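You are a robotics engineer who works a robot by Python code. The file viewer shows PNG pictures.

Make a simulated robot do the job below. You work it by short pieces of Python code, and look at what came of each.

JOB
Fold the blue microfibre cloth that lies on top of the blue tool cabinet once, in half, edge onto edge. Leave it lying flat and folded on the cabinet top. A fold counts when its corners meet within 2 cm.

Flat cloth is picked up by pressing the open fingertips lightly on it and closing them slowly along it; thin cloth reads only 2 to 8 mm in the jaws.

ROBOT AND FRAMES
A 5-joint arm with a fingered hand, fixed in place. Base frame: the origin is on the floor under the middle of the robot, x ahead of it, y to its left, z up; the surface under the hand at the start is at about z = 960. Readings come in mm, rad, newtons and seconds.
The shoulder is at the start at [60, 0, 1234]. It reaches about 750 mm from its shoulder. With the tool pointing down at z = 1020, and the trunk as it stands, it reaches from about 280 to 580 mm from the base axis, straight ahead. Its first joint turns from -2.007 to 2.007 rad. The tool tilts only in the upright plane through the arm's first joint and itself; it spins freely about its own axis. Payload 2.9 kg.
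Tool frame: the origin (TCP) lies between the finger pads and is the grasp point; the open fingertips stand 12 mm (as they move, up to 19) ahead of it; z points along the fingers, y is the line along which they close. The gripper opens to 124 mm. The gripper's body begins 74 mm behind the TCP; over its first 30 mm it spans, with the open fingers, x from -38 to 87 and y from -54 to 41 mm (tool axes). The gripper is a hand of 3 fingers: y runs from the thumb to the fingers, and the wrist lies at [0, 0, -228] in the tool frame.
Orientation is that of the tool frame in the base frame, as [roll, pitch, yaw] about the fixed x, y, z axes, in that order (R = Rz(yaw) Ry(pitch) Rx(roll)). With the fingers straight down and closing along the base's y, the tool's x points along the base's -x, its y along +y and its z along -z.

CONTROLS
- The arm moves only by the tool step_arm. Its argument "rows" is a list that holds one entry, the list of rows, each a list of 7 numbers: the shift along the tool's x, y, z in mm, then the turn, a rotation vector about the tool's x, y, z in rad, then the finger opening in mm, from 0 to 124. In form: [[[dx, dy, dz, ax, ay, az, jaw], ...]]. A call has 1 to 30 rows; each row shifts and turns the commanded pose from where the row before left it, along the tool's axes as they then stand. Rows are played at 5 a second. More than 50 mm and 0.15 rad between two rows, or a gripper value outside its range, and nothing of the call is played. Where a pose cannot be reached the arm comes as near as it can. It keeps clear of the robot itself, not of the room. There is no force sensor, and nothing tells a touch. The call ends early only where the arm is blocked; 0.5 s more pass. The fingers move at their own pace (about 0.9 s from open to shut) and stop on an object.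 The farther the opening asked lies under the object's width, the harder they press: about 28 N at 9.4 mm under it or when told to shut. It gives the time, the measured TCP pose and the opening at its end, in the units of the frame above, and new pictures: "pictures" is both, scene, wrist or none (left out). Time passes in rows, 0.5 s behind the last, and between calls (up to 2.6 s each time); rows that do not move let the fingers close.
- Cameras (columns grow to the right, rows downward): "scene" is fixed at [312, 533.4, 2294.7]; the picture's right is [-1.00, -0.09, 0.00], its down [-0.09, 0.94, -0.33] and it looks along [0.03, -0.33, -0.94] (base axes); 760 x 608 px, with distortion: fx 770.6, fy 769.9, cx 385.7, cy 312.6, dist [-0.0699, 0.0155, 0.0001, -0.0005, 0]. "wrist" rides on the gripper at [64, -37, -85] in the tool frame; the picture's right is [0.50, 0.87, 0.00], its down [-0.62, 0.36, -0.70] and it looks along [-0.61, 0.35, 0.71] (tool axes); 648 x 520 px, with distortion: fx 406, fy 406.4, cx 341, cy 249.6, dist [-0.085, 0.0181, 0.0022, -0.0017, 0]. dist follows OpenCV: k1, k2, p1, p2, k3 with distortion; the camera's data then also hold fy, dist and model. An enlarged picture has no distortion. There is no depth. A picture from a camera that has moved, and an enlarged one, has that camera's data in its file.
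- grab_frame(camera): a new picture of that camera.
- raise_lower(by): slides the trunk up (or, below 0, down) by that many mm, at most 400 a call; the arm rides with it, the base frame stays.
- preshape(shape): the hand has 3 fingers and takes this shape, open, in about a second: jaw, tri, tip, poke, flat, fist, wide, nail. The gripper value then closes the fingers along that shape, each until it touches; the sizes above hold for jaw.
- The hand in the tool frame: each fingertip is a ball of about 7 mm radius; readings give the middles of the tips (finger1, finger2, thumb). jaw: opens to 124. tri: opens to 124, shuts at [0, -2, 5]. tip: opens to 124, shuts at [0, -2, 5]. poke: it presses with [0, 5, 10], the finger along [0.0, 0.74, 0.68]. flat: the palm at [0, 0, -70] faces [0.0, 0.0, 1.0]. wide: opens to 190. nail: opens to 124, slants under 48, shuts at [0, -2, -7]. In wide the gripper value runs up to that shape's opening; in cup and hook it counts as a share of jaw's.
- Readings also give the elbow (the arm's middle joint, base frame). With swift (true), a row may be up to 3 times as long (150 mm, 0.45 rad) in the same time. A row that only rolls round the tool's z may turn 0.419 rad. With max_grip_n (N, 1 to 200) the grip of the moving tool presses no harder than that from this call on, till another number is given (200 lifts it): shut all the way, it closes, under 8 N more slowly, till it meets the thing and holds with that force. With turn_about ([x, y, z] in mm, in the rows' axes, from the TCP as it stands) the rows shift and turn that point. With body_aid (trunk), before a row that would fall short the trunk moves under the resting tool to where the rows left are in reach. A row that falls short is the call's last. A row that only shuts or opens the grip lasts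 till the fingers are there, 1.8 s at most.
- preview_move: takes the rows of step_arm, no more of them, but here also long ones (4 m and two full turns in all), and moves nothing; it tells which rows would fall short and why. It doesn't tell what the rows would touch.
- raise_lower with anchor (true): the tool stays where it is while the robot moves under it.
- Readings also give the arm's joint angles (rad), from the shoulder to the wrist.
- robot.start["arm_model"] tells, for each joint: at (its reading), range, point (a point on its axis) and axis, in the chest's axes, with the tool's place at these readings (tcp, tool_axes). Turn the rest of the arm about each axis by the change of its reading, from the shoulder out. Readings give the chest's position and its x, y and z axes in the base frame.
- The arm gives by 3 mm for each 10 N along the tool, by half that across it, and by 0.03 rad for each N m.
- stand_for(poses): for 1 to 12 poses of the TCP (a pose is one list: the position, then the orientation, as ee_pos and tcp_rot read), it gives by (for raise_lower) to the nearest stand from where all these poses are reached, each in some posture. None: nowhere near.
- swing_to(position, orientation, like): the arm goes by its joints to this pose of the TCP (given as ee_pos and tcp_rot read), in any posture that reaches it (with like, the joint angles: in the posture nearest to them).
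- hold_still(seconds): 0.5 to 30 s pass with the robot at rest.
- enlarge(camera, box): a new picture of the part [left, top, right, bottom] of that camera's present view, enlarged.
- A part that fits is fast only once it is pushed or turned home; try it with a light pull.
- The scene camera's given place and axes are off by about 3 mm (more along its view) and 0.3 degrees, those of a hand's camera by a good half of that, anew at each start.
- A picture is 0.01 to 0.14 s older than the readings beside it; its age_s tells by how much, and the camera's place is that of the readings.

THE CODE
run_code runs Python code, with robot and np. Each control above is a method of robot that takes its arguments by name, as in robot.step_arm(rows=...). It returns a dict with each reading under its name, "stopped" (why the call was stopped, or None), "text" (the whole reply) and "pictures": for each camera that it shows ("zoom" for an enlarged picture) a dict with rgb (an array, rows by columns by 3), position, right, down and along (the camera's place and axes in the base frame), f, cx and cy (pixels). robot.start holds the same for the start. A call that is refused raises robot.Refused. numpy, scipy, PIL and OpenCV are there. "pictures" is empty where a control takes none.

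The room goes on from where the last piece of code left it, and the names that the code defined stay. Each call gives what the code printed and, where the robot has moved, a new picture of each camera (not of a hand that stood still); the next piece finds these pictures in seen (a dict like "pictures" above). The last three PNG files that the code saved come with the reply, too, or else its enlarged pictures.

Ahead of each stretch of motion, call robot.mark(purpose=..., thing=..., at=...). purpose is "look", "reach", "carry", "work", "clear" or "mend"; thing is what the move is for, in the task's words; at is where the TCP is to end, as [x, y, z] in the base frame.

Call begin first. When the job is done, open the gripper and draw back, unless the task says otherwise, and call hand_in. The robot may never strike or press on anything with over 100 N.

Request:
begin()

```text
The code runs in /workdir/runs/start0.
time_s: 0.0
ee_pos: [407.1, -118.4, 1221.3]
tcp_rot: [3.141, 0.001, 3.141]
gripper_width: 123.7
shape: jaw
fingertips: [[58.6, 34.4, 4.8], [-58.9, 34.3, 4.5], [0.1, -69.2, 4.6]]
joint angles: [0.332, 0.391, 0.0, 1.515, 0.0, 1.237, -1.902]
elbow: [192.3, -44.2, 1492.4]
trunk travel left (down, up): [-775.0, 215.0]
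chest position: [0.5, 1.7, 1232.8]
chest axes: [[1.0, 0.0, -0.0004], [0.0, 1.0, -0.0007], [0.0004, 0.0007, 1.0]]
at 0 s; pictures: scene, wrist
```

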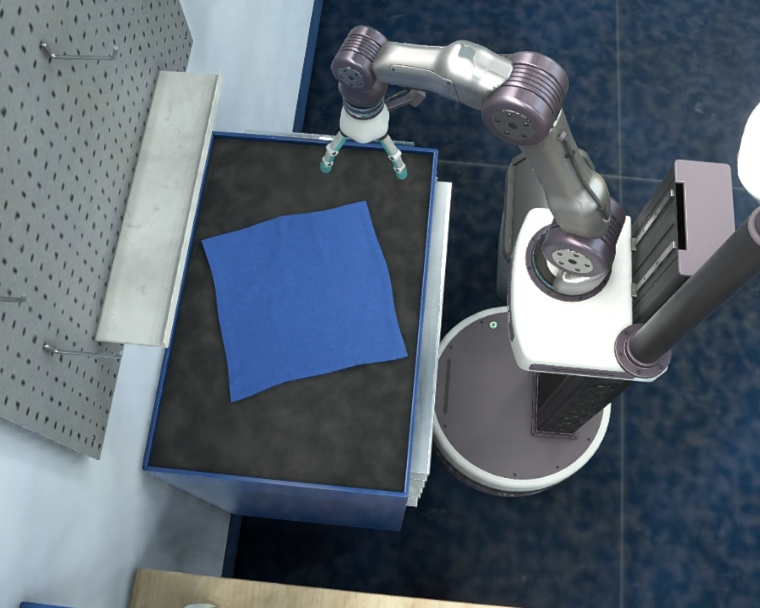

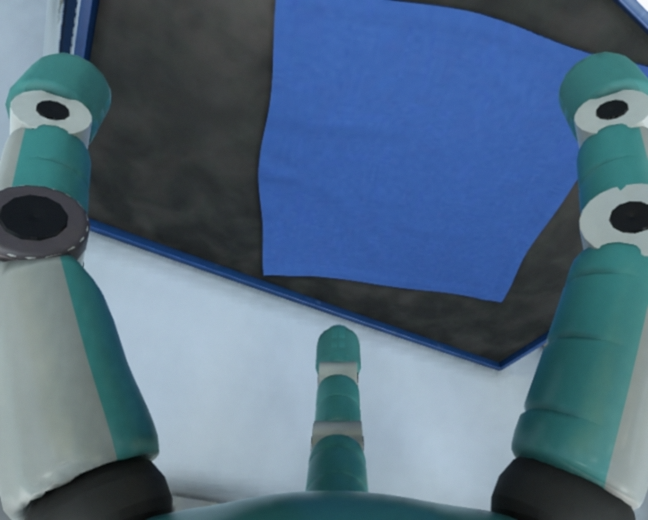

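```python
import json
s=robot.start
for k,v in s.items():
    if k=='pictures':
        for c,p in v.items():
            print(c,{a:(b if a!='rgb' else b.shape) for a,b in p.items()})
    else: print(k,v)
r=robot.enlarge(camera='scene',box=[180,170,430,420])
print({a:(b if a!='rgb' else b.shape) for a,b in r['pictures']['zoom'].items()})
```

```text
stopped None
text time_s: 0.0
ee_pos: [407.1, -118.4, 1221.3]
tcp_rot: [3.141, 0.001, 3.141]
gripper_width: 123.7
shape: jaw
fingertips: [[58.6, 34.4, 4.8], [-58.9, 34.3, 4.5], [0.1, -69.2, 4.6]]
joint angles: [0.332, 0.391, 0.0, 1.515, 0.0, 1.237, -1.902]
elbow: [192.3, -44.2, 1492.4]
trunk travel left (down, up): [-775.0, 215.0]
chest position: [0.5, 1.7, 1232.8]
chest axes: [[1.0, 0.0, -0.0004], [0.0, 1.0, -0.0007], [0.0004, 0.0007, 1.0]]
time_s 0.0
ee_pos [407.1, -118.4, 1221.3]
tcp_rot [3.141, 0.001, 3.141]
gripper_width 123.7
shape jaw
fingertips [[58.6, 34.4, 4.8], [-58.9, 34.3, 4.5], [0.1, -69.2, 4.6]]
joint angles [0.332, 0.391, 0.0, 1.515, 0.0, 1.237, -1.902]
elbow [192.3, -44.2, 1492.4]
trunk travel left (down, up) [-775.0, 215.0]
chest position [0.5, 1.7, 1232.8]
chest axes [[1.0, 0.0, -0.0004], [0.0, 1.0, -0.0007], [0.0004, 0.0007, 1.0]]
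scene {'position': array([ 312. ,  533.4, 2294.7]), 'right': array([-0.9956, -0.0938,  0.    ]), 'down': array([-0.0884,  0.9382, -0.3347]), 'along': array([ 0.0314, -0.3332, -0.9423]), 'f': 770.6, 'cx': 385.7, 'cy': 312.6, 'fy': 769.9, 'dist': array([-0.0699,  0.0155,  0.0001, -0.0005,  0.    ]), 'model': 'radial', 'age_s': 0.073, 'rgb': (608, 760, 3)}
wrist {'position': array([ 342.3, -154.5, 1307. ]), 'right': array([-5.003e-01,  8.658e-01, -5.000e-04]), 'down': array([0.6178, 0.3574, 0.7004]), 'along': array([ 0.6066,  0.3502, -0.7137]), 'f': 406.0, 'cx': 341.0, 'cy': 249.6, 'fy': 406.4, 'dist': array([-0.085 ,  0.0181,  0.0022, -0.0017,  0.    ]), 'model': 'radial', 'age_s': 0.043, 'rgb': (520, 648, 3)}
arm_model {'at': [0.33249, 0.3906, 0.0, 1.51425, 0.0, 1.23674, -1.90328], 'range': [[-1.95477, 1.95477], [-0.31416, 2.70526], [0.0, 0.0], [0.03491, 2.56563], [0.0, 0.0], [-2.00713, 2.00713], [-3.00197, 3.00197]], 'point': [[59.5, -0.7, -99.9], [59.5, -0.8, 0.1], [91.1, -11.8, 81.6], [193.9, -47.4, 259.3], [268.7, -73.3, 266.7], [406.1, -120.7, 216.3], [406.1, -120.6, 146.3]], 'axis': [[0.0004, 0.0007, -1.0], [0.3264, 0.9452, 0.0008], [0.0, 0.0, 0.0], [0.3264, 0.9452, 0.0008], [0.0, 0.0, 0.0], [0.3264, 0.9452, 0.0008], [0.0005, 0.0007, -1.0]], 'slides': [False, False, False, False, False, False, False], 'tcp': [406.2, -120.5, -11.9], 'tool_axes': [[-1.0, 0.0, -0.0005], [0.0, 1.0, 0.0007], [0.0005, 0.0007, -1.0]]}
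{'position': array([ 312. ,  533.4, 2294.7]), 'right': array([-0.9956, -0.0938,  0.    ]), 'down': array([-0.0884,  0.9382, -0.3347]), 'along': array([ 0.0314, -0.3332, -0.9423]), 'f': 1855.9, 'cx': 575.7, 'cy': 346.2, 'age_s': 0.073, 'rgb': (607, 760, 3)}
at 0 s; pictures: 002_zoom.png
```

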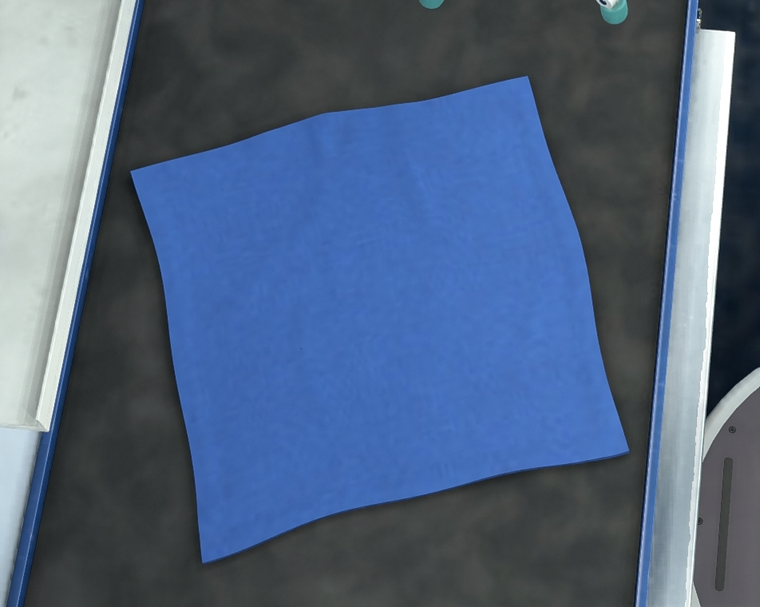

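```python
import cv2
from PIL import Image
from scipy.spatial.transform import Rotation as Rot
def ray(p,uv):
    uv=np.array(uv,float).reshape(-1,1,2)
    K=np.array([[p['f'],0,p['cx']],[0,p.get('fy',p['f']),p['cy']],[0,0,1.]])
    d=np.array(p['dist'],float) if p.get('dist') is not None else np.zeros(5)
    n=cv2.undistortPointsIter(uv,K,d,None,None,(3,100,1e-9)).reshape(-1,2)
    v=n[:,:1]*np.array(p['right'])+n[:,1:]*np.array(p['down'])+np.array(p['along'])
    return v/np.linalg.norm(v,axis=1,keepdims=True)
def onz(p,uv,z):
    v=ray(p,uv); o=np.array(p['position'],float)
    return o+v*((z-o[2])/v[:,2:3])
def proj(p,X):
    X=np.array(X,float).reshape(-1,3)-p['position']
    c=np.stack([X@p['right'],X@p['down'],X@p['along']],1)
    K=np.array([[p['f'],0,p['cx']],[0,p.get('fy',p['f']),p['cy']],[0,0,1.]])
    d=np.array(p['dist'],float) if p.get('dist') is not None else np.zeros(5)
    return cv2.projectPoints(c,np.zeros(3),np.zeros(3),K,d)[0].reshape(-1,2)
def tri(obs):
    A=np.zeros((3,3));b=np.zeros(3)
    for p,uv in obs:
        v=ray(p,uv)[0];M=np.eye(3)-np.outer(v,v);A+=M;b+=M@p['position']
    X=np.linalg.solve(A,b)
    return X,[np.linalg.norm(np.cross(ray(p,uv)[0],X-p['position'])) for p,uv in obs]
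np.set_printoptions(precision=1,suppress=True)
Z0=r['pictures']['zoom']; S0=s['pictures']['scene']; W0=s['pictures']['wrist']
cz=[(131,171.5),(528,76),(629.5,452),(202.5,563)]
print(onz(Z0,cz,960))
print(tri([(Z0,cz[0]),(W0,(263,275))]))
print(tri([(Z0,cz[3]),(W0,(503,301))]))
print('cab',onz(S0,[(213,132),(437,150),(408,496),(143,469)],965))
print(tri([(S0,(143,469)),(W0,(500,369))]))
r2=robot.enlarge(camera='wrist',box=[220,150,580,400])
r3=robot.enlarge(camera='scene',box=[80,50,480,540])
```

```text
[[ 719.8  -51.4  960. ]
 [ 416.3 -164.7  960. ]
 [ 308.5  141.3  960. ]
 [ 612.9  255.   960. ]]
(array([718.5, -49.3, 966.3]), [np.float64(0.877549469083789), np.float64(0.8775494690837211)])
(array([610.2, 256.5, 963.6]), [np.float64(2.0428770001669614), np.float64(2.0428770001667345)])
cab [[ 738.6 -288.7  965. ]
 [ 287.  -288.1  965. ]
 [ 287.7  388.3  965. ]
 [ 745.7  387.4  965. ]]
(array([743.6, 388.3, 966.5]), [np.float64(1.6529982011258237), np.float64(1.6529982011259288)])
at 0 s; pictures: 003_zoom.png, 004_zoom.png
```

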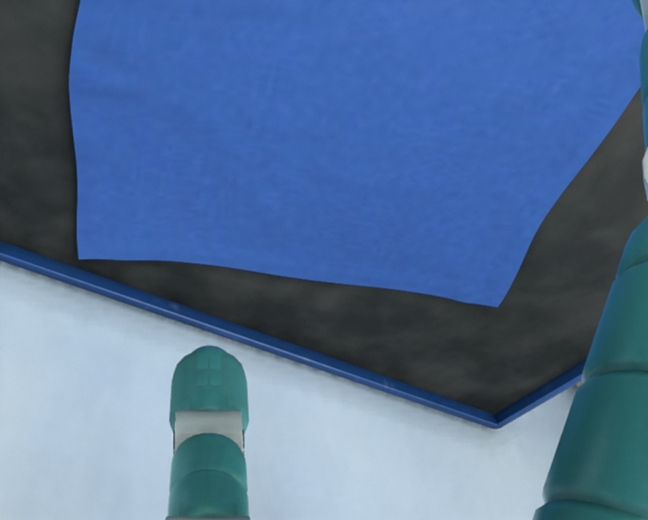

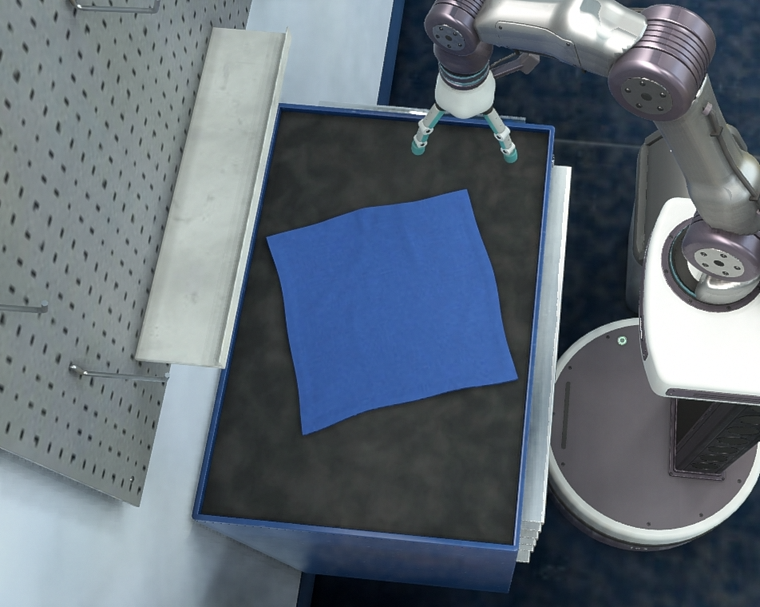

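```python
import time,os
print(os.cpu_count())
ra=robot.enlarge(camera='scene',box=[195,180,375,280])
rb=robot.enlarge(camera='scene',box=[220,320,415,420])
rc=robot.enlarge(camera='wrist',box=[200,0,500,300])
for P in ([567,-107,967],[560,-88,967],[460,198,967],[665,102,967]):
    print(P,robot.stand_for(poses=[P+[np.pi,0,np.pi]])['text'])
```

```text
2
[567, -107, 967] by: None
[560, -88, 967] by: None
[460, 198, 967] by: 0.0
[665, 102, 967] by: None
at 0 s; pictures: scene, wrist, 005_zoom.png, 006_zoom.png, 007_zoom.png
```

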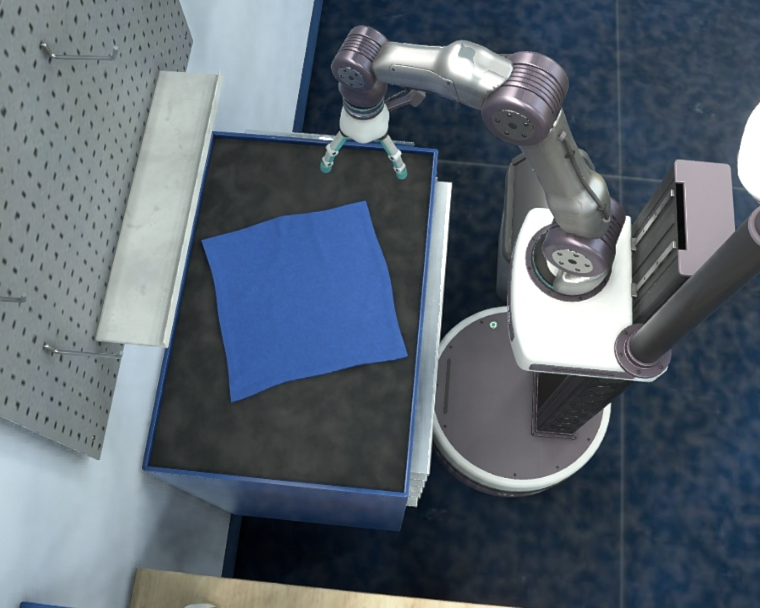

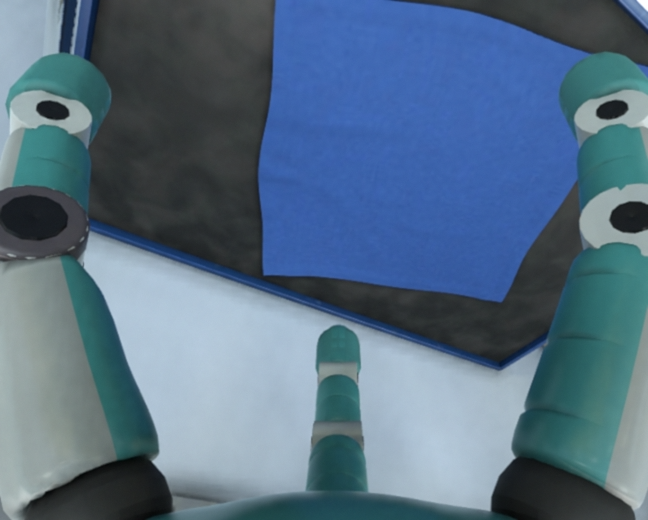

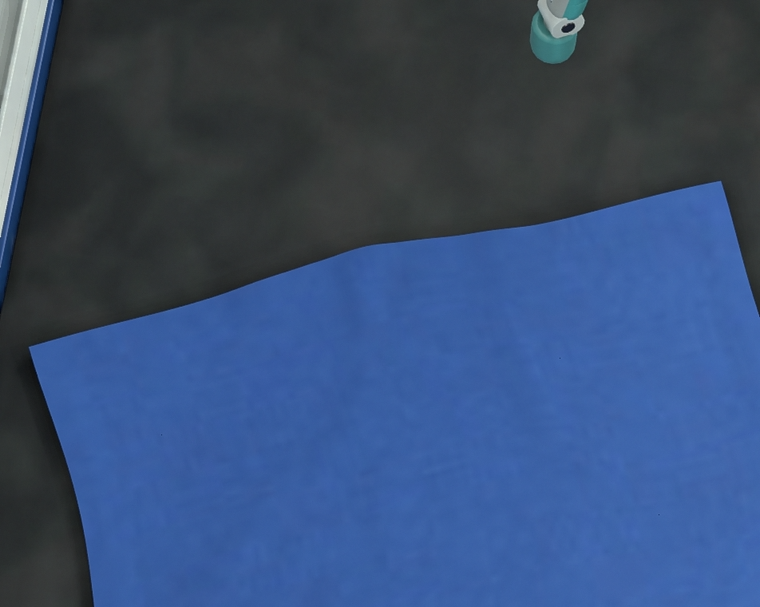

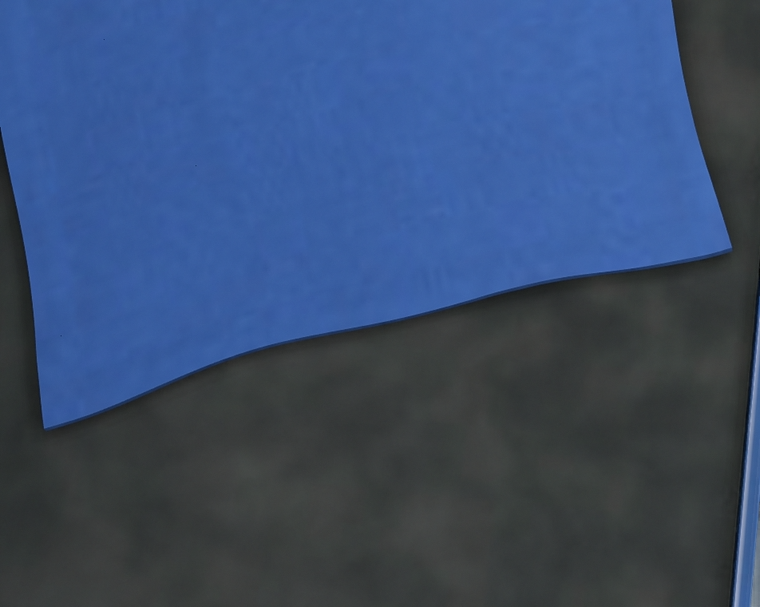

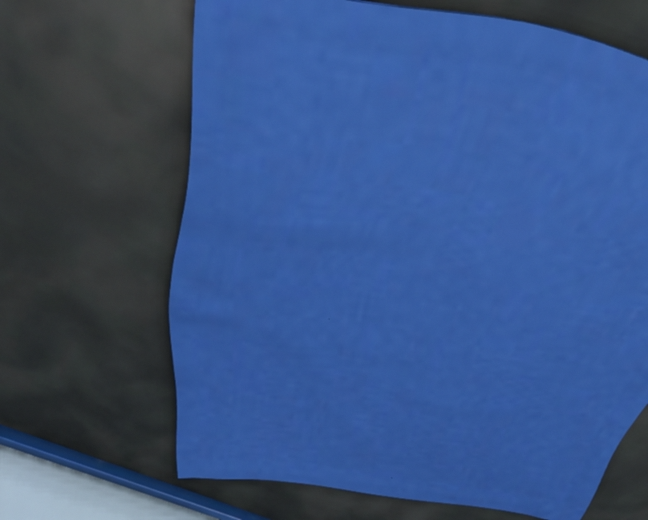

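```python
def clothmask(p):
    im=cv2.GaussianBlur(p['rgb'],(3,3),0).astype(int)
    m=((im[...,2]-im[...,0])>62).astype(np.uint8)
    m=cv2.morphologyEx(m,cv2.MORPH_OPEN,np.ones((3,3),np.uint8))
    n,l,st,_=cv2.connectedComponentsWithStats(m)
    return (l==1+np.argmax(st[1:,4])).astype(np.uint8)
m=clothmask(Z0)
ct=max(cv2.findContours(m,cv2.RETR_EXTERNAL,cv2.CHAIN_APPROX_NONE)[0],key=len)[:,0]
O=onz(Z0,ct,963)
A,B,C,D=onz(Z0,cz,963)
cen=(A+B+C+D)/4
u=(A-B+D-C);u/=np.linalg.norm(u); v=np.array([-u[1],u[0],0])
print(A,B,C,D,cen,u.round(4).tolist(),v.round(4).tolist())
L=np.stack([(O-cen)@u,(O-cen)@v],1)
for t in range(-150,151,20):
    a=L[np.abs(L[:,0]-t)<1.5][:,1]; b=L[np.abs(L[:,1]-t)<1.5][:,0]
    print(t,'AB %.1f CD %.1f | BC %.1f AD %.1f'%(a.min(),a.max(),b.min(),b.max()))
def RR(rpy): return Rot.from_euler('xyz',rpy).as_matrix()
def rows_to(p0,R0,poses):
    rows=[];p=np.array(p0,float);R=R0
    for p1,R1,j in poses:
        rows.append([*(R.T@(np.array(p1)-p)),*Rot.from_matrix(R.T@R1).as_rotvec(),j]);p=np.array(p1,float);R=R1
    return [[[float(x) for x in r] for r in rows]]
R0=RR(s['tcp_rot']);p0=s['ee_pos']
for P in ([567,-107,972],[560,-88,972],[550,-88,972],[560,-88,1020]):
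    print(P,robot.preview_move(rows=rows_to(p0,R0,[(P,R0,60)]))['text'])
try:
    import numba; print('numba')
except Exception as e: print(e)
import shutil; print(shutil.which('gcc'),shutil.which('cc'))
```

```text
[718.9 -50.  963. ] [ 416.1 -163.1  963. ] [308.5 142.2 963. ] [612.3 255.6 963. ] [513.9  46.1 963. ] [0.9368, 0.3499, 0.0] [-0.3499, 0.9368, 0.0]
-150 AB -163.2 CD 161.8 | BC -164.5 AD 158.2
-130 AB -163.2 CD 160.7 | BC -164.2 AD 156.0
-110 AB -162.8 CD 158.7 | BC -163.8 AD 153.8
-90 AB -162.4 CD 155.7 | BC -164.0 AD 152.2
-70 AB -163.7 CD 154.2 | BC -165.0 AD 152.0
-50 AB -165.9 CD 153.4 | BC -166.6 AD 152.8
-30 AB -168.0 CD 153.8 | BC -167.8 AD 154.3
-10 AB -170.9 CD 154.0 | BC -168.0 AD 155.8
10 AB -171.7 CD 153.2 | BC -166.7 AD 157.1
30 AB -170.0 CD 151.7 | BC -164.5 AD 157.4
50 AB -168.1 CD 150.6 | BC -161.8 AD 157.4
70 AB -165.7 CD 150.8 | BC -159.4 AD 157.6
90 AB -164.4 CD 153.0 | BC -158.2 AD 158.4
110 AB -164.0 CD 155.8 | BC -157.8 AD 160.1
130 AB -163.8 CD 159.1 | BC -158.2 AD 162.7
150 AB -162.9 CD 161.3 | BC -158.5 AD 164.7
[567, -107, 972] every row is in reach
fingertips at the last pose, as now bent (base frame): [[507.0, -74.0, 967.0], [625.0, -74.0, 967.0], [566.0, -177.0, 967.0]]
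[560, -88, 972] every row is in reach
fingertips at the last pose, as now bent (base frame): [[500.0, -55.0, 967.0], [618.0, -55.0, 967.0], [559.0, -158.0, 967.0]]
[550, -88, 972] every row is in reach
fingertips at the last pose, as now bent (base frame): [[490.0, -55.0, 967.0], [608.0, -55.0, 967.0], [549.0, -158.0, 967.0]]
[560, -88, 1020] every row is in reach
fingertips at the last pose, as now bent (base frame): [[500.0, -55.0, 1015.0], [618.0, -55.0, 1015.0], [559.0, -158.0, 1015.0]]
No module named 'numba'
None None
at 0 s; pictures: scene, wrist
```

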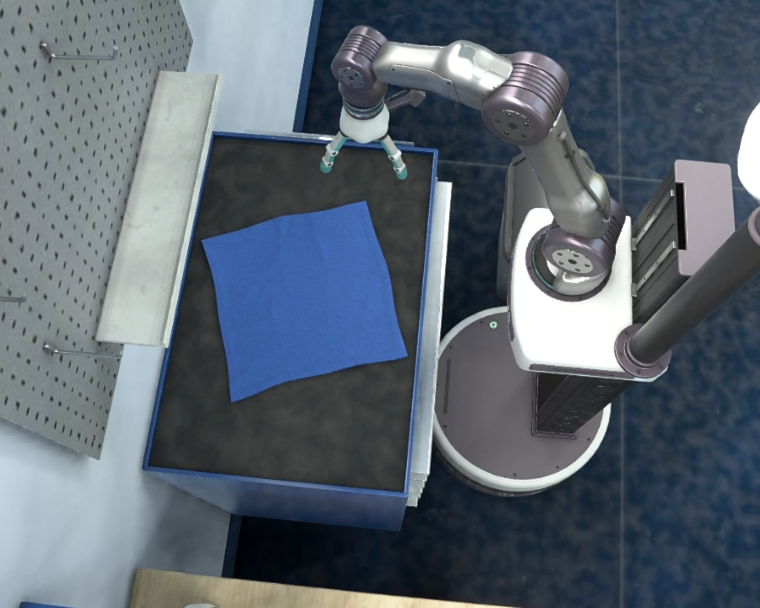

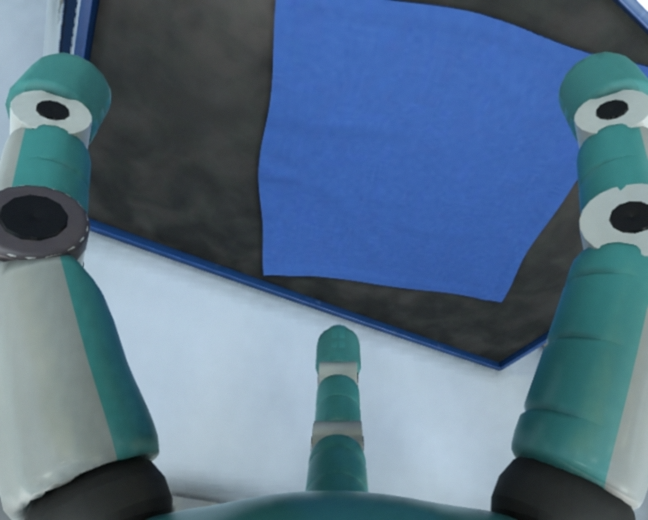

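```python
ims=[robot.enlarge(camera='scene',box=[190,190,420,410])['pictures']['zoom'] for i in range(4)]
def topview(p,z=963,half=230,sc=1.6,c=None):
    c=cen if c is None else c
    g=np.arange(-half,half,1/sc)
    UU,VV=np.meshgrid(-g,g)
    X=c+UU[...,None]*u+VV[...,None]*v; X[...,2]=z
    uv=proj(p,X.reshape(-1,3)).reshape(len(g),len(g),2).astype(np.float32)
    return cv2.remap(p['rgb'],uv[...,0],uv[...,1],cv2.INTER_LINEAR)
T=np.mean([topview(p).astype(float) for p in ims],0)
g=cv2.GaussianBlur(T.sum(2),(0,0),2.5)
c=g[200:540,200:540]
Image.fromarray(np.clip((g-c.mean())*7+128,0,255).astype(np.uint8)).save('shade.png')
```

```text
at 0 s; pictures: shade.png
```

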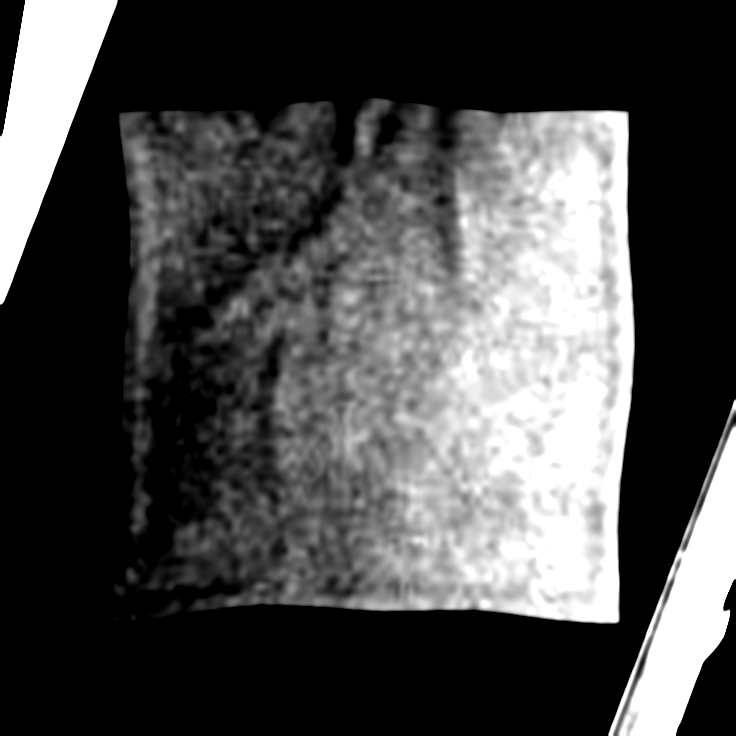

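```python
src=r'''
import numpy as np, scipy.sparse as sp
from scipy.spatial import cKDTree
from PIL import Image, ImageDraw
class Cloth:
    def __init__(s,N=15,L=0.324,c=0.025,kd=1.0,mu=0.8,mus=0.5,onediag=False,drag=1.5,ks=60.):
        s.N=N;h=L/(N-1);s.h=h;s.L=L;s.mu=mu;s.mus=mus;s.drag=drag
        g=np.linspace(-L/2,L/2,N);X,Y=np.meshgrid(g,g,indexing='ij')
        s.x=np.stack([X.ravel(),Y.ravel(),0*X.ravel()],1);s.v=0*s.x;s.rest=s.x.copy()
        I=np.arange(N*N).reshape(N,N);s.I=I
        rho=0.3;s.m=rho*h*h
        e=[(I[:-1],I[1:],1),(I[:,:-1],I[:,1:],1),(I[:-1,:-1],I[1:,1:],kd)]
        if not onediag:e.append((I[1:,:-1],I[:-1,1:],kd))
        a=np.concatenate([q[0].ravel() for q in e]);b=np.concatenate([q[1].ravel() for q in e])
        s.k=np.concatenate([np.full(q[0].size,q[2]*ks) for q in e]);n=len(a)
        s.E=sp.csr_matrix((np.r_[np.ones(n),-np.ones(n)],(np.r_[np.arange(n),np.arange(n)],np.r_[a,b])),(n,N*N));s.ET=s.E.T.tocsr()
        s.l0=np.linalg.norm(s.E@s.x,axis=1)
        D1=sp.diags([-1,1],[0,1],(N-1,N),dtype=float);D2=sp.diags([1,-2,1],[0,1,2],(N-2,N),dtype=float);Id=sp.eye(N)
        Dx=sp.kron(D2,Id);Dy=sp.kron(Id,D2);Dxy=sp.kron(D1,D1)
        s.K=((Dx.T@Dx+Dy.T@Dy+2*Dxy.T@Dxy)*(rho*9.81*c**3/h**2)).tocsr()
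        s.T=np.concatenate([np.stack([I[:-1,:-1].ravel(),I[1:,:-1].ravel(),I[1:,1:].ravel()],1),np.stack([I[:-1,:-1].ravel(),I[1:,1:].ravel(),I[:-1,1:].ravel()],1)])
        s.rc=s.rest[s.T].mean(1);s.dt=5e-4;s.th=0.004;s.side={};s.n=0;s.C=None
    def detect(s):
        x=s.x;P=x[s.T];ce=P.mean(1)
        M=cKDTree(x).sparse_distance_matrix(cKDTree(ce),s.h*0.95,output_type='ndarray');i=M['i'];t=M['j']
        ok=np.linalg.norm(s.rest[i]-s.rc[t],axis=1)>1.3*s.h;i=i[ok];t=t[ok]
        if len(i)==0:s.C=None;s.sd=np.zeros((len(x),len(s.T)),np.int8);return
        a=P[t,0];e1=P[t,1]-a;e2=P[t,2]-a;n=np.cross(e1,e2);nn=np.linalg.norm(n,axis=1)+1e-12;n/=nn[:,None]
        r=x[i]-a;d=(r*n).sum(1);b1=(np.cross(r,e2)*n).sum(1)/nn;b2=(np.cross(e1,r)*n).sum(1)/nn;w=np.stack([1-b1-b2,b1,b2],1)
        sg=np.sign(d).astype(np.int8);old=getattr(s,'sd',np.zeros((len(x),len(s.T)),np.int8))[i,t]
        ins=w.min(1)>-0.08;near=(w.min(1)>-0.3)&(np.abs(d)<0.012)
        sg=np.where((old!=0)&near&(np.abs(d)<0.006),old,sg)
        s.sd=np.zeros((len(x),len(s.T)),np.int8);s.sd[i[near],t[near]]=sg[near]
        k=ins&(d*sg<s.th+0.004)
        if not k.any():s.C=None;return
        i=i[k];t=t[k];w=w[k];m=len(i)
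        J=sp.csr_matrix((np.c_[np.ones(m),-w].ravel(),np.c_[i,s.T[t]].ravel(),np.arange(m+1)*4),(m,len(x)))
        s.C=(J,J.T.tocsr(),n[k]*sg[k,None])
    def step(s,pin=None,tgt=None):
        if s.n%10==0:s.detect()
        s.n+=1;x=s.x;v=s.v;dt=s.dt
        d=s.E@x;l=np.sqrt((d*d).sum(1));d/=l[:,None];dv=s.E@v
        f=-(s.ET@(d*(s.k*(l-s.l0+3e-4*(dv*d).sum(1)))[:,None]+dv*1.5e-3))-s.K@x
        if s.C is not None:
            J,JT,n=s.C;gap=((J@x)*n).sum(1);rv=J@v;vn=(rv*n).sum(1)
            fn=np.where(gap<s.th,np.maximum(8*(s.th-gap)-0.02*vn,0),0);vt=rv-vn[:,None]*n;sv=np.sqrt((vt*vt).sum(1))+1e-9
            f+=JT@(fn[:,None]*n-vt*np.minimum(s.mus*fn/sv,0.08)[:,None])
        v+=dt*(f/s.m-s.drag*v);v[:,2]-=9.81*dt
        dn=np.maximum(-(x[:,2]/dt+v[:,2]),0);v[:,2]+=dn
        sv=np.hypot(v[:,0],v[:,1])+1e-12;v[:,:2]*=np.maximum(1-s.mu*dn/sv,0)[:,None]
        if pin is not None:v[pin]=(tgt-x[pin])/dt
        x+=dt*v
    def move(s,pin,pts,speed=0.2,snap=None,times=None):
        pts=np.vstack([s.x[pin],np.array(pts)]);t=np.r_[0,np.cumsum(np.linalg.norm(np.diff(pts,axis=0),axis=1))]/speed if times is None else np.r_[0,times]
        tt=np.arange(0,t[-1],s.dt);Q=np.stack([np.interp(tt,t,pts[:,k]) for k in range(3)],1)
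        for j,q in enumerate(Q):
            s.step(pin,q)
            if snap is not None and j in (len(Q)//4,len(Q)//2,3*len(Q)//4,len(Q)-1):snap.append(s.x.copy())
    def wait(s,T,pin=None):
        q=None if pin is None else s.x[pin].copy()
        for j in range(int(T/s.dt)):s.step(pin,q)
    def err(s):
        I=s.I;return [round(1e3*np.linalg.norm((s.x[I[k,0]]-s.x[I[k,-1]])[:2])) for k in (0,-1)]
def draw(cl,x,S=200,el=1.1,txt=''):
    im=Image.new('RGB',(S*2,S*2),(40,40,40));dr=ImageDraw.Draw(im)
    r=np.array([0,1.,0]);f=np.array([np.cos(el),0,np.sin(el)]);dn=np.cross(r,f)
    P=x[cl.T];n=np.cross(P[:,1]-P[:,0],P[:,2]-P[:,0]);n/=np.linalg.norm(n,axis=1)[:,None]+1e-12
    uv=np.stack([x@r,x@dn],1)*S*2/0.44+S
    for t in np.argsort(P.mean(1)@f*0.15+P.mean(1)[:,2]):
        q=n[t]@f;sh=0.45+0.55*abs(n[t]@np.array([.3,.4,.86]))
        col=(np.array([60,110,230]) if q>0 else np.array([240,170,60]))*sh
        dr.polygon([tuple(a) for a in uv[cl.T[t]]],fill=tuple(col.astype(int)))
    for k in (cl.I[0,0],cl.I[-1,0]):dr.ellipse([*(uv[k]-5),*(uv[k]+5)],fill='red')
    for k in (cl.I[0,-1],cl.I[-1,-1]):dr.ellipse([*(uv[k]-5),*(uv[k]+5)],outline='white')
    im=im.resize((S,S),Image.LANCZOS);ImageDraw.Draw(im).text((2,2),txt,fill='white');return np.array(im)
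def arc(p0,p1,H,n=24,pw=1):
    t=np.linspace(0,np.pi,n+1)[1:];p0=np.array(p0);p1=np.array(p1)
    return p0+(p1-p0)*((1-np.cos(t))/2)[:,None]+np.array([0,0,H])*(np.abs(np.sin(t))**pw)[:,None]
'''
open('mycloth.py','w').write(src)
import sys; sys.path.insert(0,'.')
import importlib,mycloth; importlib.reload(mycloth); from mycloth import *
t0=time.time();rows=[]
for c,kd,H in [(0.02,1,0.14),(0.02,1,0.06),(0.04,1,0.14),(0.04,1,0.06)]:
    cl=Cloth(c=c,kd=kd);pin=cl.I[7,0];sn=[]
    cl.move(pin,arc(cl.x[pin],[0,0.162,0.015],H),0.25,sn);cl.wait(0.2,pin);cl.wait(0.5);sn.append(cl.x.copy())
    print(c,kd,H,cl.err(),time.time()-t0)
    rows.append(np.hstack([draw(cl,x,txt=f'{c} {kd} {H}') for x in sn]))
Image.fromarray(np.vstack(rows)).save('sim.png')
```

```text
0.02 1 0.14 [16, 16] 2.7928974628448486
0.02 1 0.06 [0, 0] 5.694382429122925
0.04 1 0.14 [0, 0] 8.84473443031311
0.04 1 0.06 [0, 0] 12.368599653244019
at 0 s; pictures: sim.png
```

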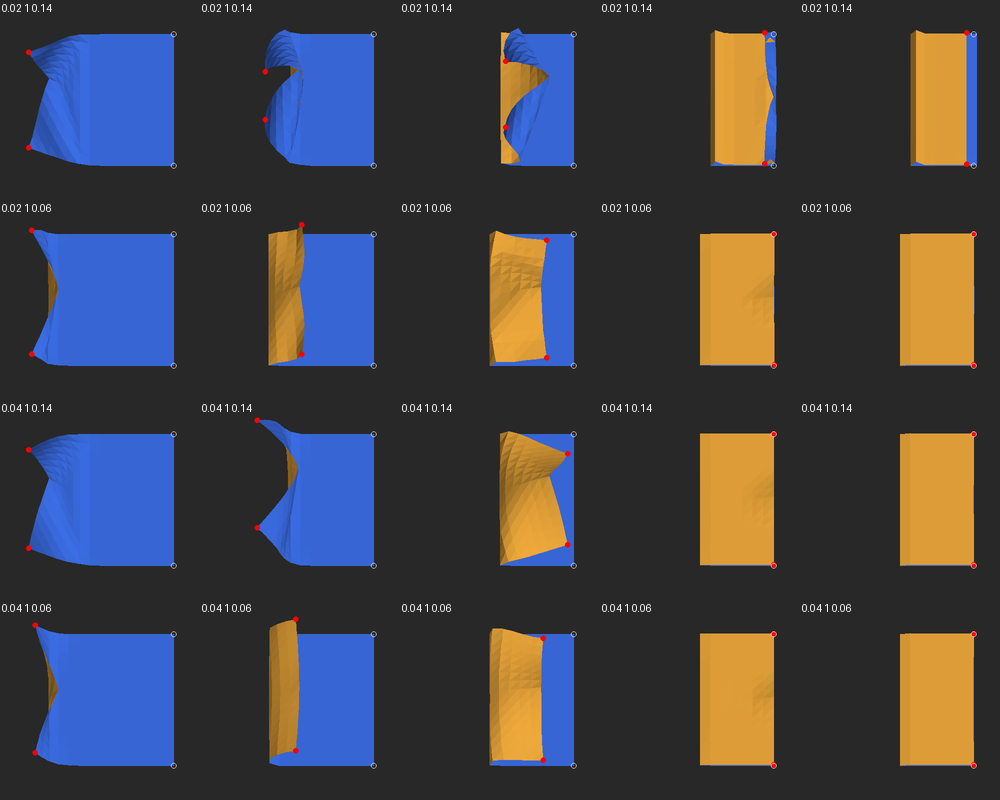

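```python
t0=time.time();rows=[]
for c,kd,od in [(0.012,1,False),(0.012,1,True),(0.02,1,True),(0.02,0.01,False),(0.012,0.01,False),(0.02,0.001,False)]:
    row=[];es=[]
    for H in (0.025,0.05,0.08,0.11,0.14):
        cl=Cloth(c=c,kd=kd,onediag=od);pin=cl.I[7,0]
        cl.move(pin,arc(cl.x[pin],[0,0.162,0.015],H),0.25);cl.wait(0.2,pin);cl.wait(0.3)
        es.append(cl.err());row.append(draw(cl,cl.x,S=160,txt=f'{c} {kd} {od} {H}'))
    print(c,kd,od,es,round(time.time()-t0))
    rows.append(np.hstack(row))
Image.fromarray(np.vstack(rows)).save('sim.png')
```

```text
0.012 1 False [[19, 37], [0, 0], [0, 0], [2, 1], [21, 21]] 17
0.012 1 True [[1, 156], [2, 115], [1, 149], [1, 185], [21, 199]] 33
0.02 1 True [[1, 145], [0, 1], [0, 171], [0, 184], [28, 194]] 49
0.02 0.01 False [[39, 39], [35, 35], [12, 27], [16, 18], [182, 106]] 62
0.012 0.01 False [[90, 94], [41, 56], [47, 39], [43, 36], [140, 135]] 77
0.02 0.001 False [[139, 142], [144, 125], [186, 139], [182, 182], [202, 191]] 90
at 0 s; pictures: sim.png
```

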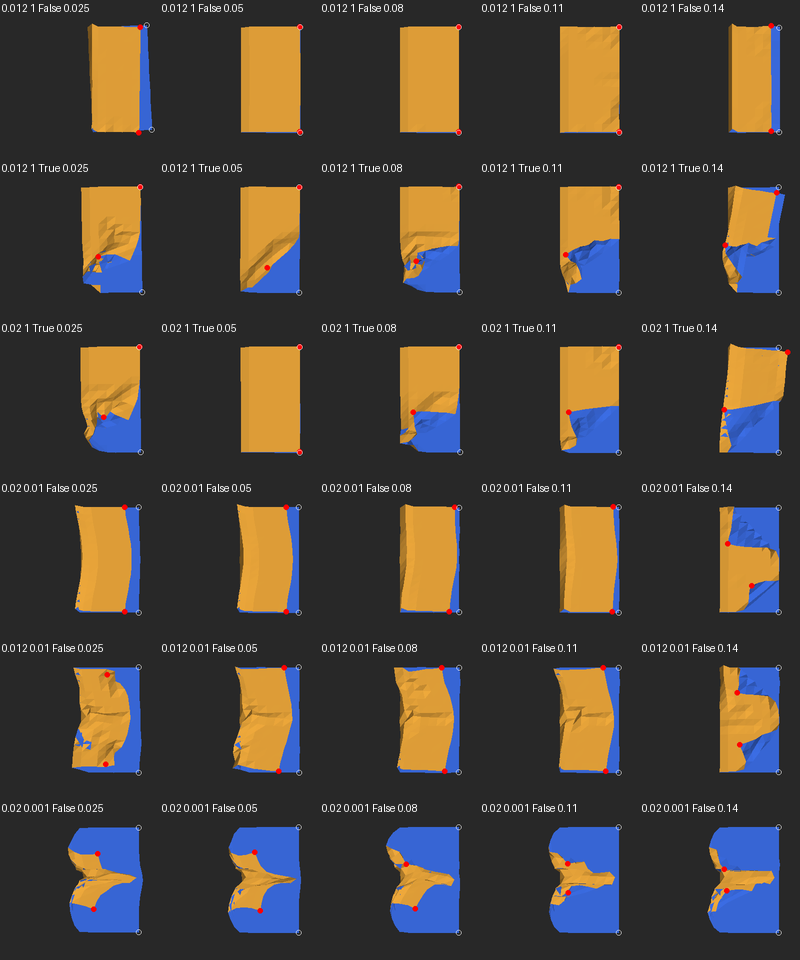

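```python
src2=r'''
from mycloth import *
class C2(Cloth):
    def bary(s,P):
        P=np.atleast_2d(P);N=s.N;g=(P[:,:2]+s.L/2)/s.h;i=np.clip(np.floor(g).astype(int),0,N-2);f=g-i;a,b=f[:,0],f[:,1];I=s.I
        lo=a>=b
        v0=I[i[:,0],i[:,1]];v2=I[i[:,0]+1,i[:,1]+1];v1=np.where(lo,I[i[:,0]+1,i[:,1]],I[i[:,0],i[:,1]+1])
        w=np.stack([1-np.maximum(a,b),np.abs(a-b),np.minimum(a,b)],1)
        return sp.csr_matrix((w.ravel(),np.stack([v0,v1,v2],1).ravel(),np.arange(len(P)+1)*3),(len(P),N*N))
    def hand(s,c,r,dirs,pinned):
        tips=c+dirs*r
        f=np.zeros_like(s.x)
        if pinned:
            f+=s.PT@(80*(tips+s.off-s.P@s.x)[:,:]-0.05*(s.P@s.v))
        q=s.S@s.x;fq=np.zeros_like(q)
        for k in range(3):
            a=tips[k]+[0,0,0.008];ax=np.array([0,0,.94])+.34*dirs[k];d=q-a;t=np.clip(d@ax,0,0.04);d-=t[:,None]*ax;l=np.sqrt((d*d).sum(1))+1e-9
            fq+=d*(np.maximum(0.008-l,0)*6/l)[:,None]
        s.v+=s.dt*(f+s.ST@fq)/s.m
def fold(N=15,c=0.02,kd=1,od=False,thumb_in=True,r0=0.03,m=0.002,H=0.07,pw=1,end=0.0,path=None,speed=0.2):
    cl=C2(N=N,c=c,kd=kd,onediag=od);sg=1 if thumb_in else -1
    dirs=np.array([[0,sg,0],[.866,-.5*sg,0],[-.866,-.5*sg,0]]);y=-0.162+m-dirs[:,1].min()*r0
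    cc=np.array([0,y,0.]);cl.P=cl.bary(cc+dirs*r0);cl.PT=cl.P.T.tocsr();cl.off=np.zeros((3,3))
    gx,gy=np.meshgrid(np.arange(-0.06,0.061,0.005),np.arange(-0.162,-0.162+2*r0+0.04,0.005));cl.S=cl.bary(np.c_[gx.ravel(),gy.ravel()]);cl.ST=cl.S.T.tocsr()
    cl.x[:,2]+=0.002*np.exp(-((cl.x-cc)**2).sum(1)/r0**2*2);sn=[]
    for r in np.linspace(r0,0.010,1200):cl.hand(cc,r,dirs,True);cl.step()
    sn.append(cl.x.copy());din=y+0.162+dirs[:,1].max()*r0
    p1=np.array([0,0.162-din+end,0.015]);pts=np.vstack([cc,arc(cc,p1,H,pw=pw) if path is None else path(cc,p1)])
    t=np.r_[0,np.cumsum(np.linalg.norm(np.diff(pts,axis=0),axis=1))]/speed;tt=np.arange(0,t[-1],cl.dt);Q=np.stack([np.interp(tt,t,pts[:,k]) for k in range(3)],1)
    for j,q in enumerate(Q):
        cl.hand(q,0.01,dirs,True);cl.step()
        if j in (len(Q)//3,2*len(Q)//3,len(Q)-1):sn.append(cl.x.copy())
    for a in np.linspace(0,1,800):cl.hand(q+[0,0,0.05*a],0.01+0.04*a,dirs,False);cl.step()
    cl.wait(0.4);sn.append(cl.x.copy());return cl,sn
'''
open('mycloth2.py','w').write(src2)
import mycloth2; importlib.reload(mycloth2); from mycloth2 import *
t0=time.time();rows=[]
for ti in (True,False):
  for c,kd,od in [(0.02,1,False),(0.025,1,True),(0.025,0.01,False)]:
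    cl,sn=fold(c=c,kd=kd,od=od,thumb_in=ti)
    print(ti,c,kd,od,cl.err(),round(time.time()-t0))
    rows.append(np.hstack([draw(cl,x,S=170,txt=f'{ti} {c} {kd} {od}') for x in sn]))
Image.fromarray(np.vstack(rows)).save('sim.png')
```

```text
True 0.02 1 False [70, 86] 5
True 0.025 1 True [93, 148] 11
True 0.025 0.01 False [140, 139] 16
False 0.02 1 False [91, 91] 21
False 0.025 1 True [54, 207] 27
False 0.025 0.01 False [235, 230] 31
at 0 s; pictures: sim.png
```

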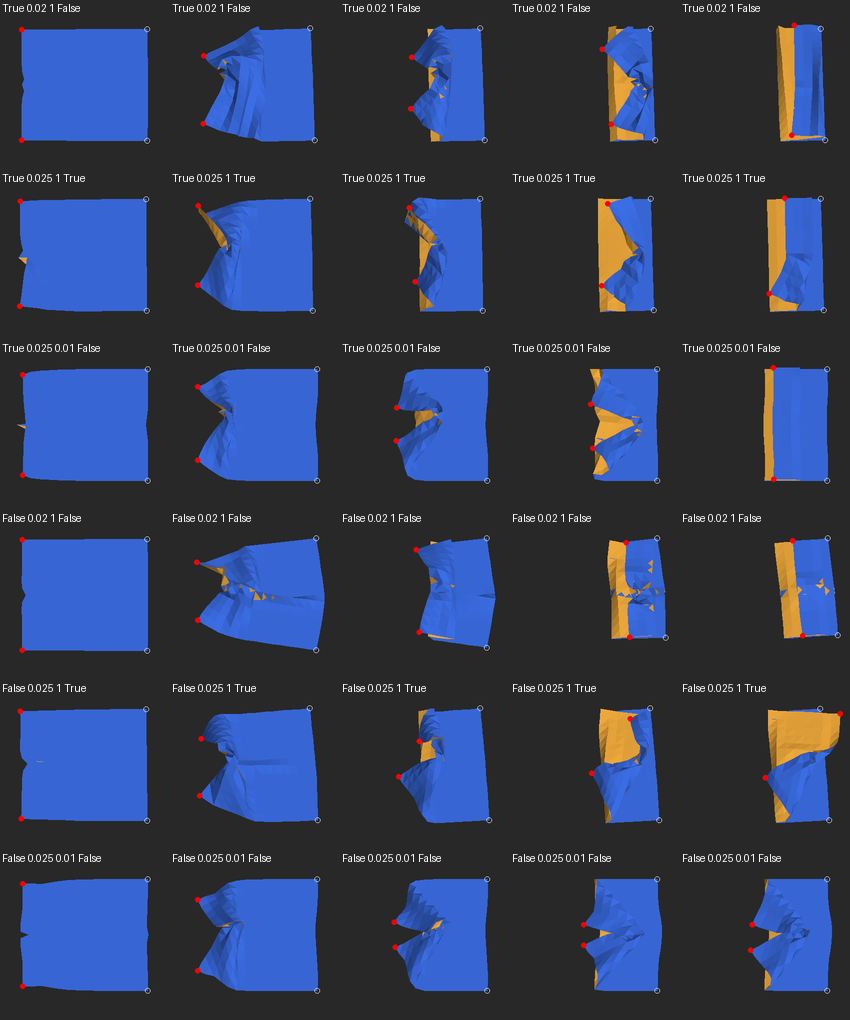

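```python
src3=r'''
import numpy as np, scipy.sparse as sp
from mycloth import Cloth,draw,arc
from scipy.spatial.transform import Rotation as Rot
class C3(Cloth):
    def __init__(s,N=13,c=0.025,mesh='one',kd=1.,mu=0.8,mus=0.5,ks=120.,drag=1.5):
        Cloth.__init__(s,N=N,c=c,kd=kd,mu=mu,mus=mus,ks=ks,drag=drag)
        I=s.I;T=[]
        for i in range(N-1):
            for j in range(N-1):
                a,b,cc,d=I[i,j],I[i+1,j],I[i+1,j+1],I[i,j+1]
                T+=[(a,b,cc),(a,cc,d)] if (mesh in('one','soft') or (mesh=='alt' and (i+j)%2==0)) else [(a,b,d),(b,cc,d)]
        s.T=np.array(T);s.rc=s.rest[s.T].mean(1)
        if mesh!='soft':
            ed={}
            for t in T:
                for k in range(3):ed.setdefault(tuple(sorted((t[k],t[(k+1)%3]))),[]).append(t[(k+2)%3])
            e=np.array(list(ed));n=len(e)
            s.E=sp.csr_matrix((np.r_[np.ones(n),-np.ones(n)],(np.r_[np.arange(n),np.arange(n)],np.r_[e[:,0],e[:,1]])),(n,N*N));s.ET=s.E.T.tocsr()
            s.l0=np.linalg.norm(s.E@s.x,axis=1);s.k=np.where(s.l0>1.2*s.h,kd,1)*ks
            K=sp.lil_matrix((N*N,N*N));X=s.rest
            cot=lambda p,q:(p@q)/np.linalg.norm(np.cross(p,q))
            for (a,b),o in ed.items():
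                if len(o)<2:continue
                e0=X[b]-X[a];c1=cot(e0,X[o[0]]-X[a]);c2=cot(e0,X[o[1]]-X[a]);c3=cot(-e0,X[o[0]]-X[b]);c4=cot(-e0,X[o[1]]-X[b])
                k=np.array([c3+c4,c1+c2,-c1-c3,-c2-c4]);id_=[a,b,*o]
                K[np.ix_(id_,id_)]+=np.outer(k,k)
            s.K=(K*(0.3*9.81*c**3/s.h**2)).tocsr()
        s.dt=min(5e-4,0.42*np.sqrt(s.m/ks))
    def bary(s,P):
        P=np.atleast_2d(P)[:,:2];R=s.rest[s.T][:,:,:2];M=np.linalg.inv(np.stack([R[:,1]-R[:,0],R[:,2]-R[:,0]],2))
        b=np.einsum('tij,ptj->pti',M,P[:,None]-R[None,:,0]);w=np.concatenate([1-b.sum(2,keepdims=True),b],2);t=w.min(2).argmax(1);w=w[np.arange(len(P)),t]
        return sp.csr_matrix((w.ravel(),s.T[t].ravel(),np.arange(len(P)+1)*3),(len(P),s.N**2))
    def clamp(s,M,Lc):
        s.P=s.bary(M);s.PT=s.P.T.tocsr();s.Lc=np.array(Lc);s.kp=min(60,120/len(M))
    def go(s,pts,rots=None,speed=0.2,snap=None,ns=3,T=None):
        pts=np.array(pts);t=np.r_[0,np.cumsum(np.linalg.norm(np.diff(pts,axis=0),axis=1))]/speed if T is None else np.linspace(0,T,len(pts))
        tt=np.arange(0,t[-1],s.dt);Q=np.stack([np.interp(tt,t,pts[:,k]) for k in range(3)],1)
        if rots is None:rots=np.zeros((len(pts),3))
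        Rm=Rot.from_rotvec(np.stack([np.interp(tt,t,np.array(rots)[:,k]) for k in range(3)],1)).as_matrix()
        marks=[(k+1)*len(Q)//ns-1 for k in range(ns)]
        for j,q in enumerate(Q):
            s.v+=s.dt*(s.PT@(s.kp*(q+s.Lc@Rm[j].T-s.P@s.x)))/s.m;s.step()
            if snap is not None and j in marks:snap.append(s.x.copy())
    def pinch(s,m0,n,w,wid=0.006,T=0.5):
        # pleat with its crest at material point m0; n: material direction inward; w: crest to pinch
        m0=np.array(m0);n=np.array(n,float);n/=np.linalg.norm(n);tt=np.array([n[1],-n[0]])
        M=[m0+sg*w*n+a*wid*tt for sg in(1,-1) for a in(1,-1)]+[m0]
        s.clamp(M,np.zeros((5,3)));X0=s.P@s.x;c=X0[:4].mean(0);N3=X0[:2].mean(0)-X0[2:4].mean(0);N3[2]=0;N3/=np.linalg.norm(N3);T3=X0[0]-X0[1];T3[2]=0;T3-=N3*(T3@N3);T3/=np.linalg.norm(T3)
        k=int(T/s.dt)
        for j in range(k):
            th=np.arccos(1-(1-0.0025/w)*(j+1)/k);z=0.006*(j+1)/k
            s.Lc=np.array([sg*w*np.cos(th)*N3+a*wid*T3+[0,0,z] for sg in(1,-1) for a in(1,-1)]+[[0,0,z+w*np.sin(th)]])
            s.v+=s.dt*(s.PT@(s.kp*(c+s.Lc-s.P@s.x)))/s.m;s.step()
        # keep only the four pinch points and the crest
        return c
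FAM=[dict(N=13,c=0.015,mesh='one'),dict(N=13,c=0.03,mesh='one'),dict(N=13,c=0.015,mesh='alt'),dict(N=13,c=0.03,mesh='alt'),dict(N=19,c=0.02,mesh='one'),dict(N=13,c=0.02,mesh='soft',kd=0.01)]
'''
open('mycloth3.py','w').write(src3)
import mycloth3; importlib.reload(mycloth3); from mycloth3 import *
t0=time.time();rows=[]
for F in FAM:
    cl=C3(**F);sn=[];h=cl.h
    c0=cl.pinch([0,-0.162+h],[0,1],h*0.7);sn.append(cl.x.copy())
    cl.go(np.vstack([c0,arc(c0,[0,0.162-1.7*h,0.012],0.07)]),snap=sn);cl.wait(0.7);sn.append(cl.x.copy())
    print(F,cl.err(),round(time.time()-t0))
    rows.append(np.hstack([draw(cl,x,S=170,txt=str(list(F.values()))) for x in sn]))
Image.fromarray(np.vstack(rows)).save('sim.png')
rows=[]
for F in FAM:
    cl=C3(**F);sn=[];h=cl.h
    c0=cl.pinch([0.162-0.018,-0.162+0.018],[-1,1],0.015)
    cl.go(np.vstack([c0,arc(c0,[0.162-0.028,0.162-0.028,0.012],0.07)]),snap=sn);cl.wait(0.7);sn.append(cl.x.copy())
    e1=cl.err()
    c0=cl.pinch([-0.162+0.018,-0.162+0.018],[1,1],0.015)
    cl.go(np.vstack([c0,arc(c0,[-0.162+0.028,0.162-0.028,0.012],0.05)]),snap=sn,ns=1);cl.wait(0.7);sn.append(cl.x.copy())
    print(F,e1,cl.err(),round(time.time()-t0))
    rows.append(np.hstack([draw(cl,x,S=170,txt=str(list(F.values()))) for x in sn]))
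Image.fromarray(np.vstack(rows)).save('sim2.png')
```

```text
{'N': 13, 'c': 0.015, 'mesh': 'one'} [27, 150] 3
{'N': 13, 'c': 0.03, 'mesh': 'one'} [27, 152] 6
{'N': 13, 'c': 0.015, 'mesh': 'alt'} [69, 69] 8
{'N': 13, 'c': 0.03, 'mesh': 'alt'} [19, 19] 11
{'N': 19, 'c': 0.02, 'mesh': 'one'} [56, 158] 17
{'N': 13, 'c': 0.02, 'mesh': 'soft', 'kd': 0.01} [127, 112] 20
{'N': 13, 'c': 0.015, 'mesh': 'one'} [157, 93] [64, 56] 26
{'N': 13, 'c': 0.03, 'mesh': 'one'} [55, 21] [2, 2] 31
{'N': 13, 'c': 0.015, 'mesh': 'alt'} [274, 59] [36, 50] 38
{'N': 13, 'c': 0.03, 'mesh': 'alt'} [290, 99] [54, 72] 44
{'N': 19, 'c': 0.02, 'mesh': 'one'} [172, 96] [37, 90] 55
{'N': 13, 'c': 0.02, 'mesh': 'soft', 'kd': 0.01} [208, 56] [59, 8] 59
at 0 s; pictures: sim.png, sim2.png
```

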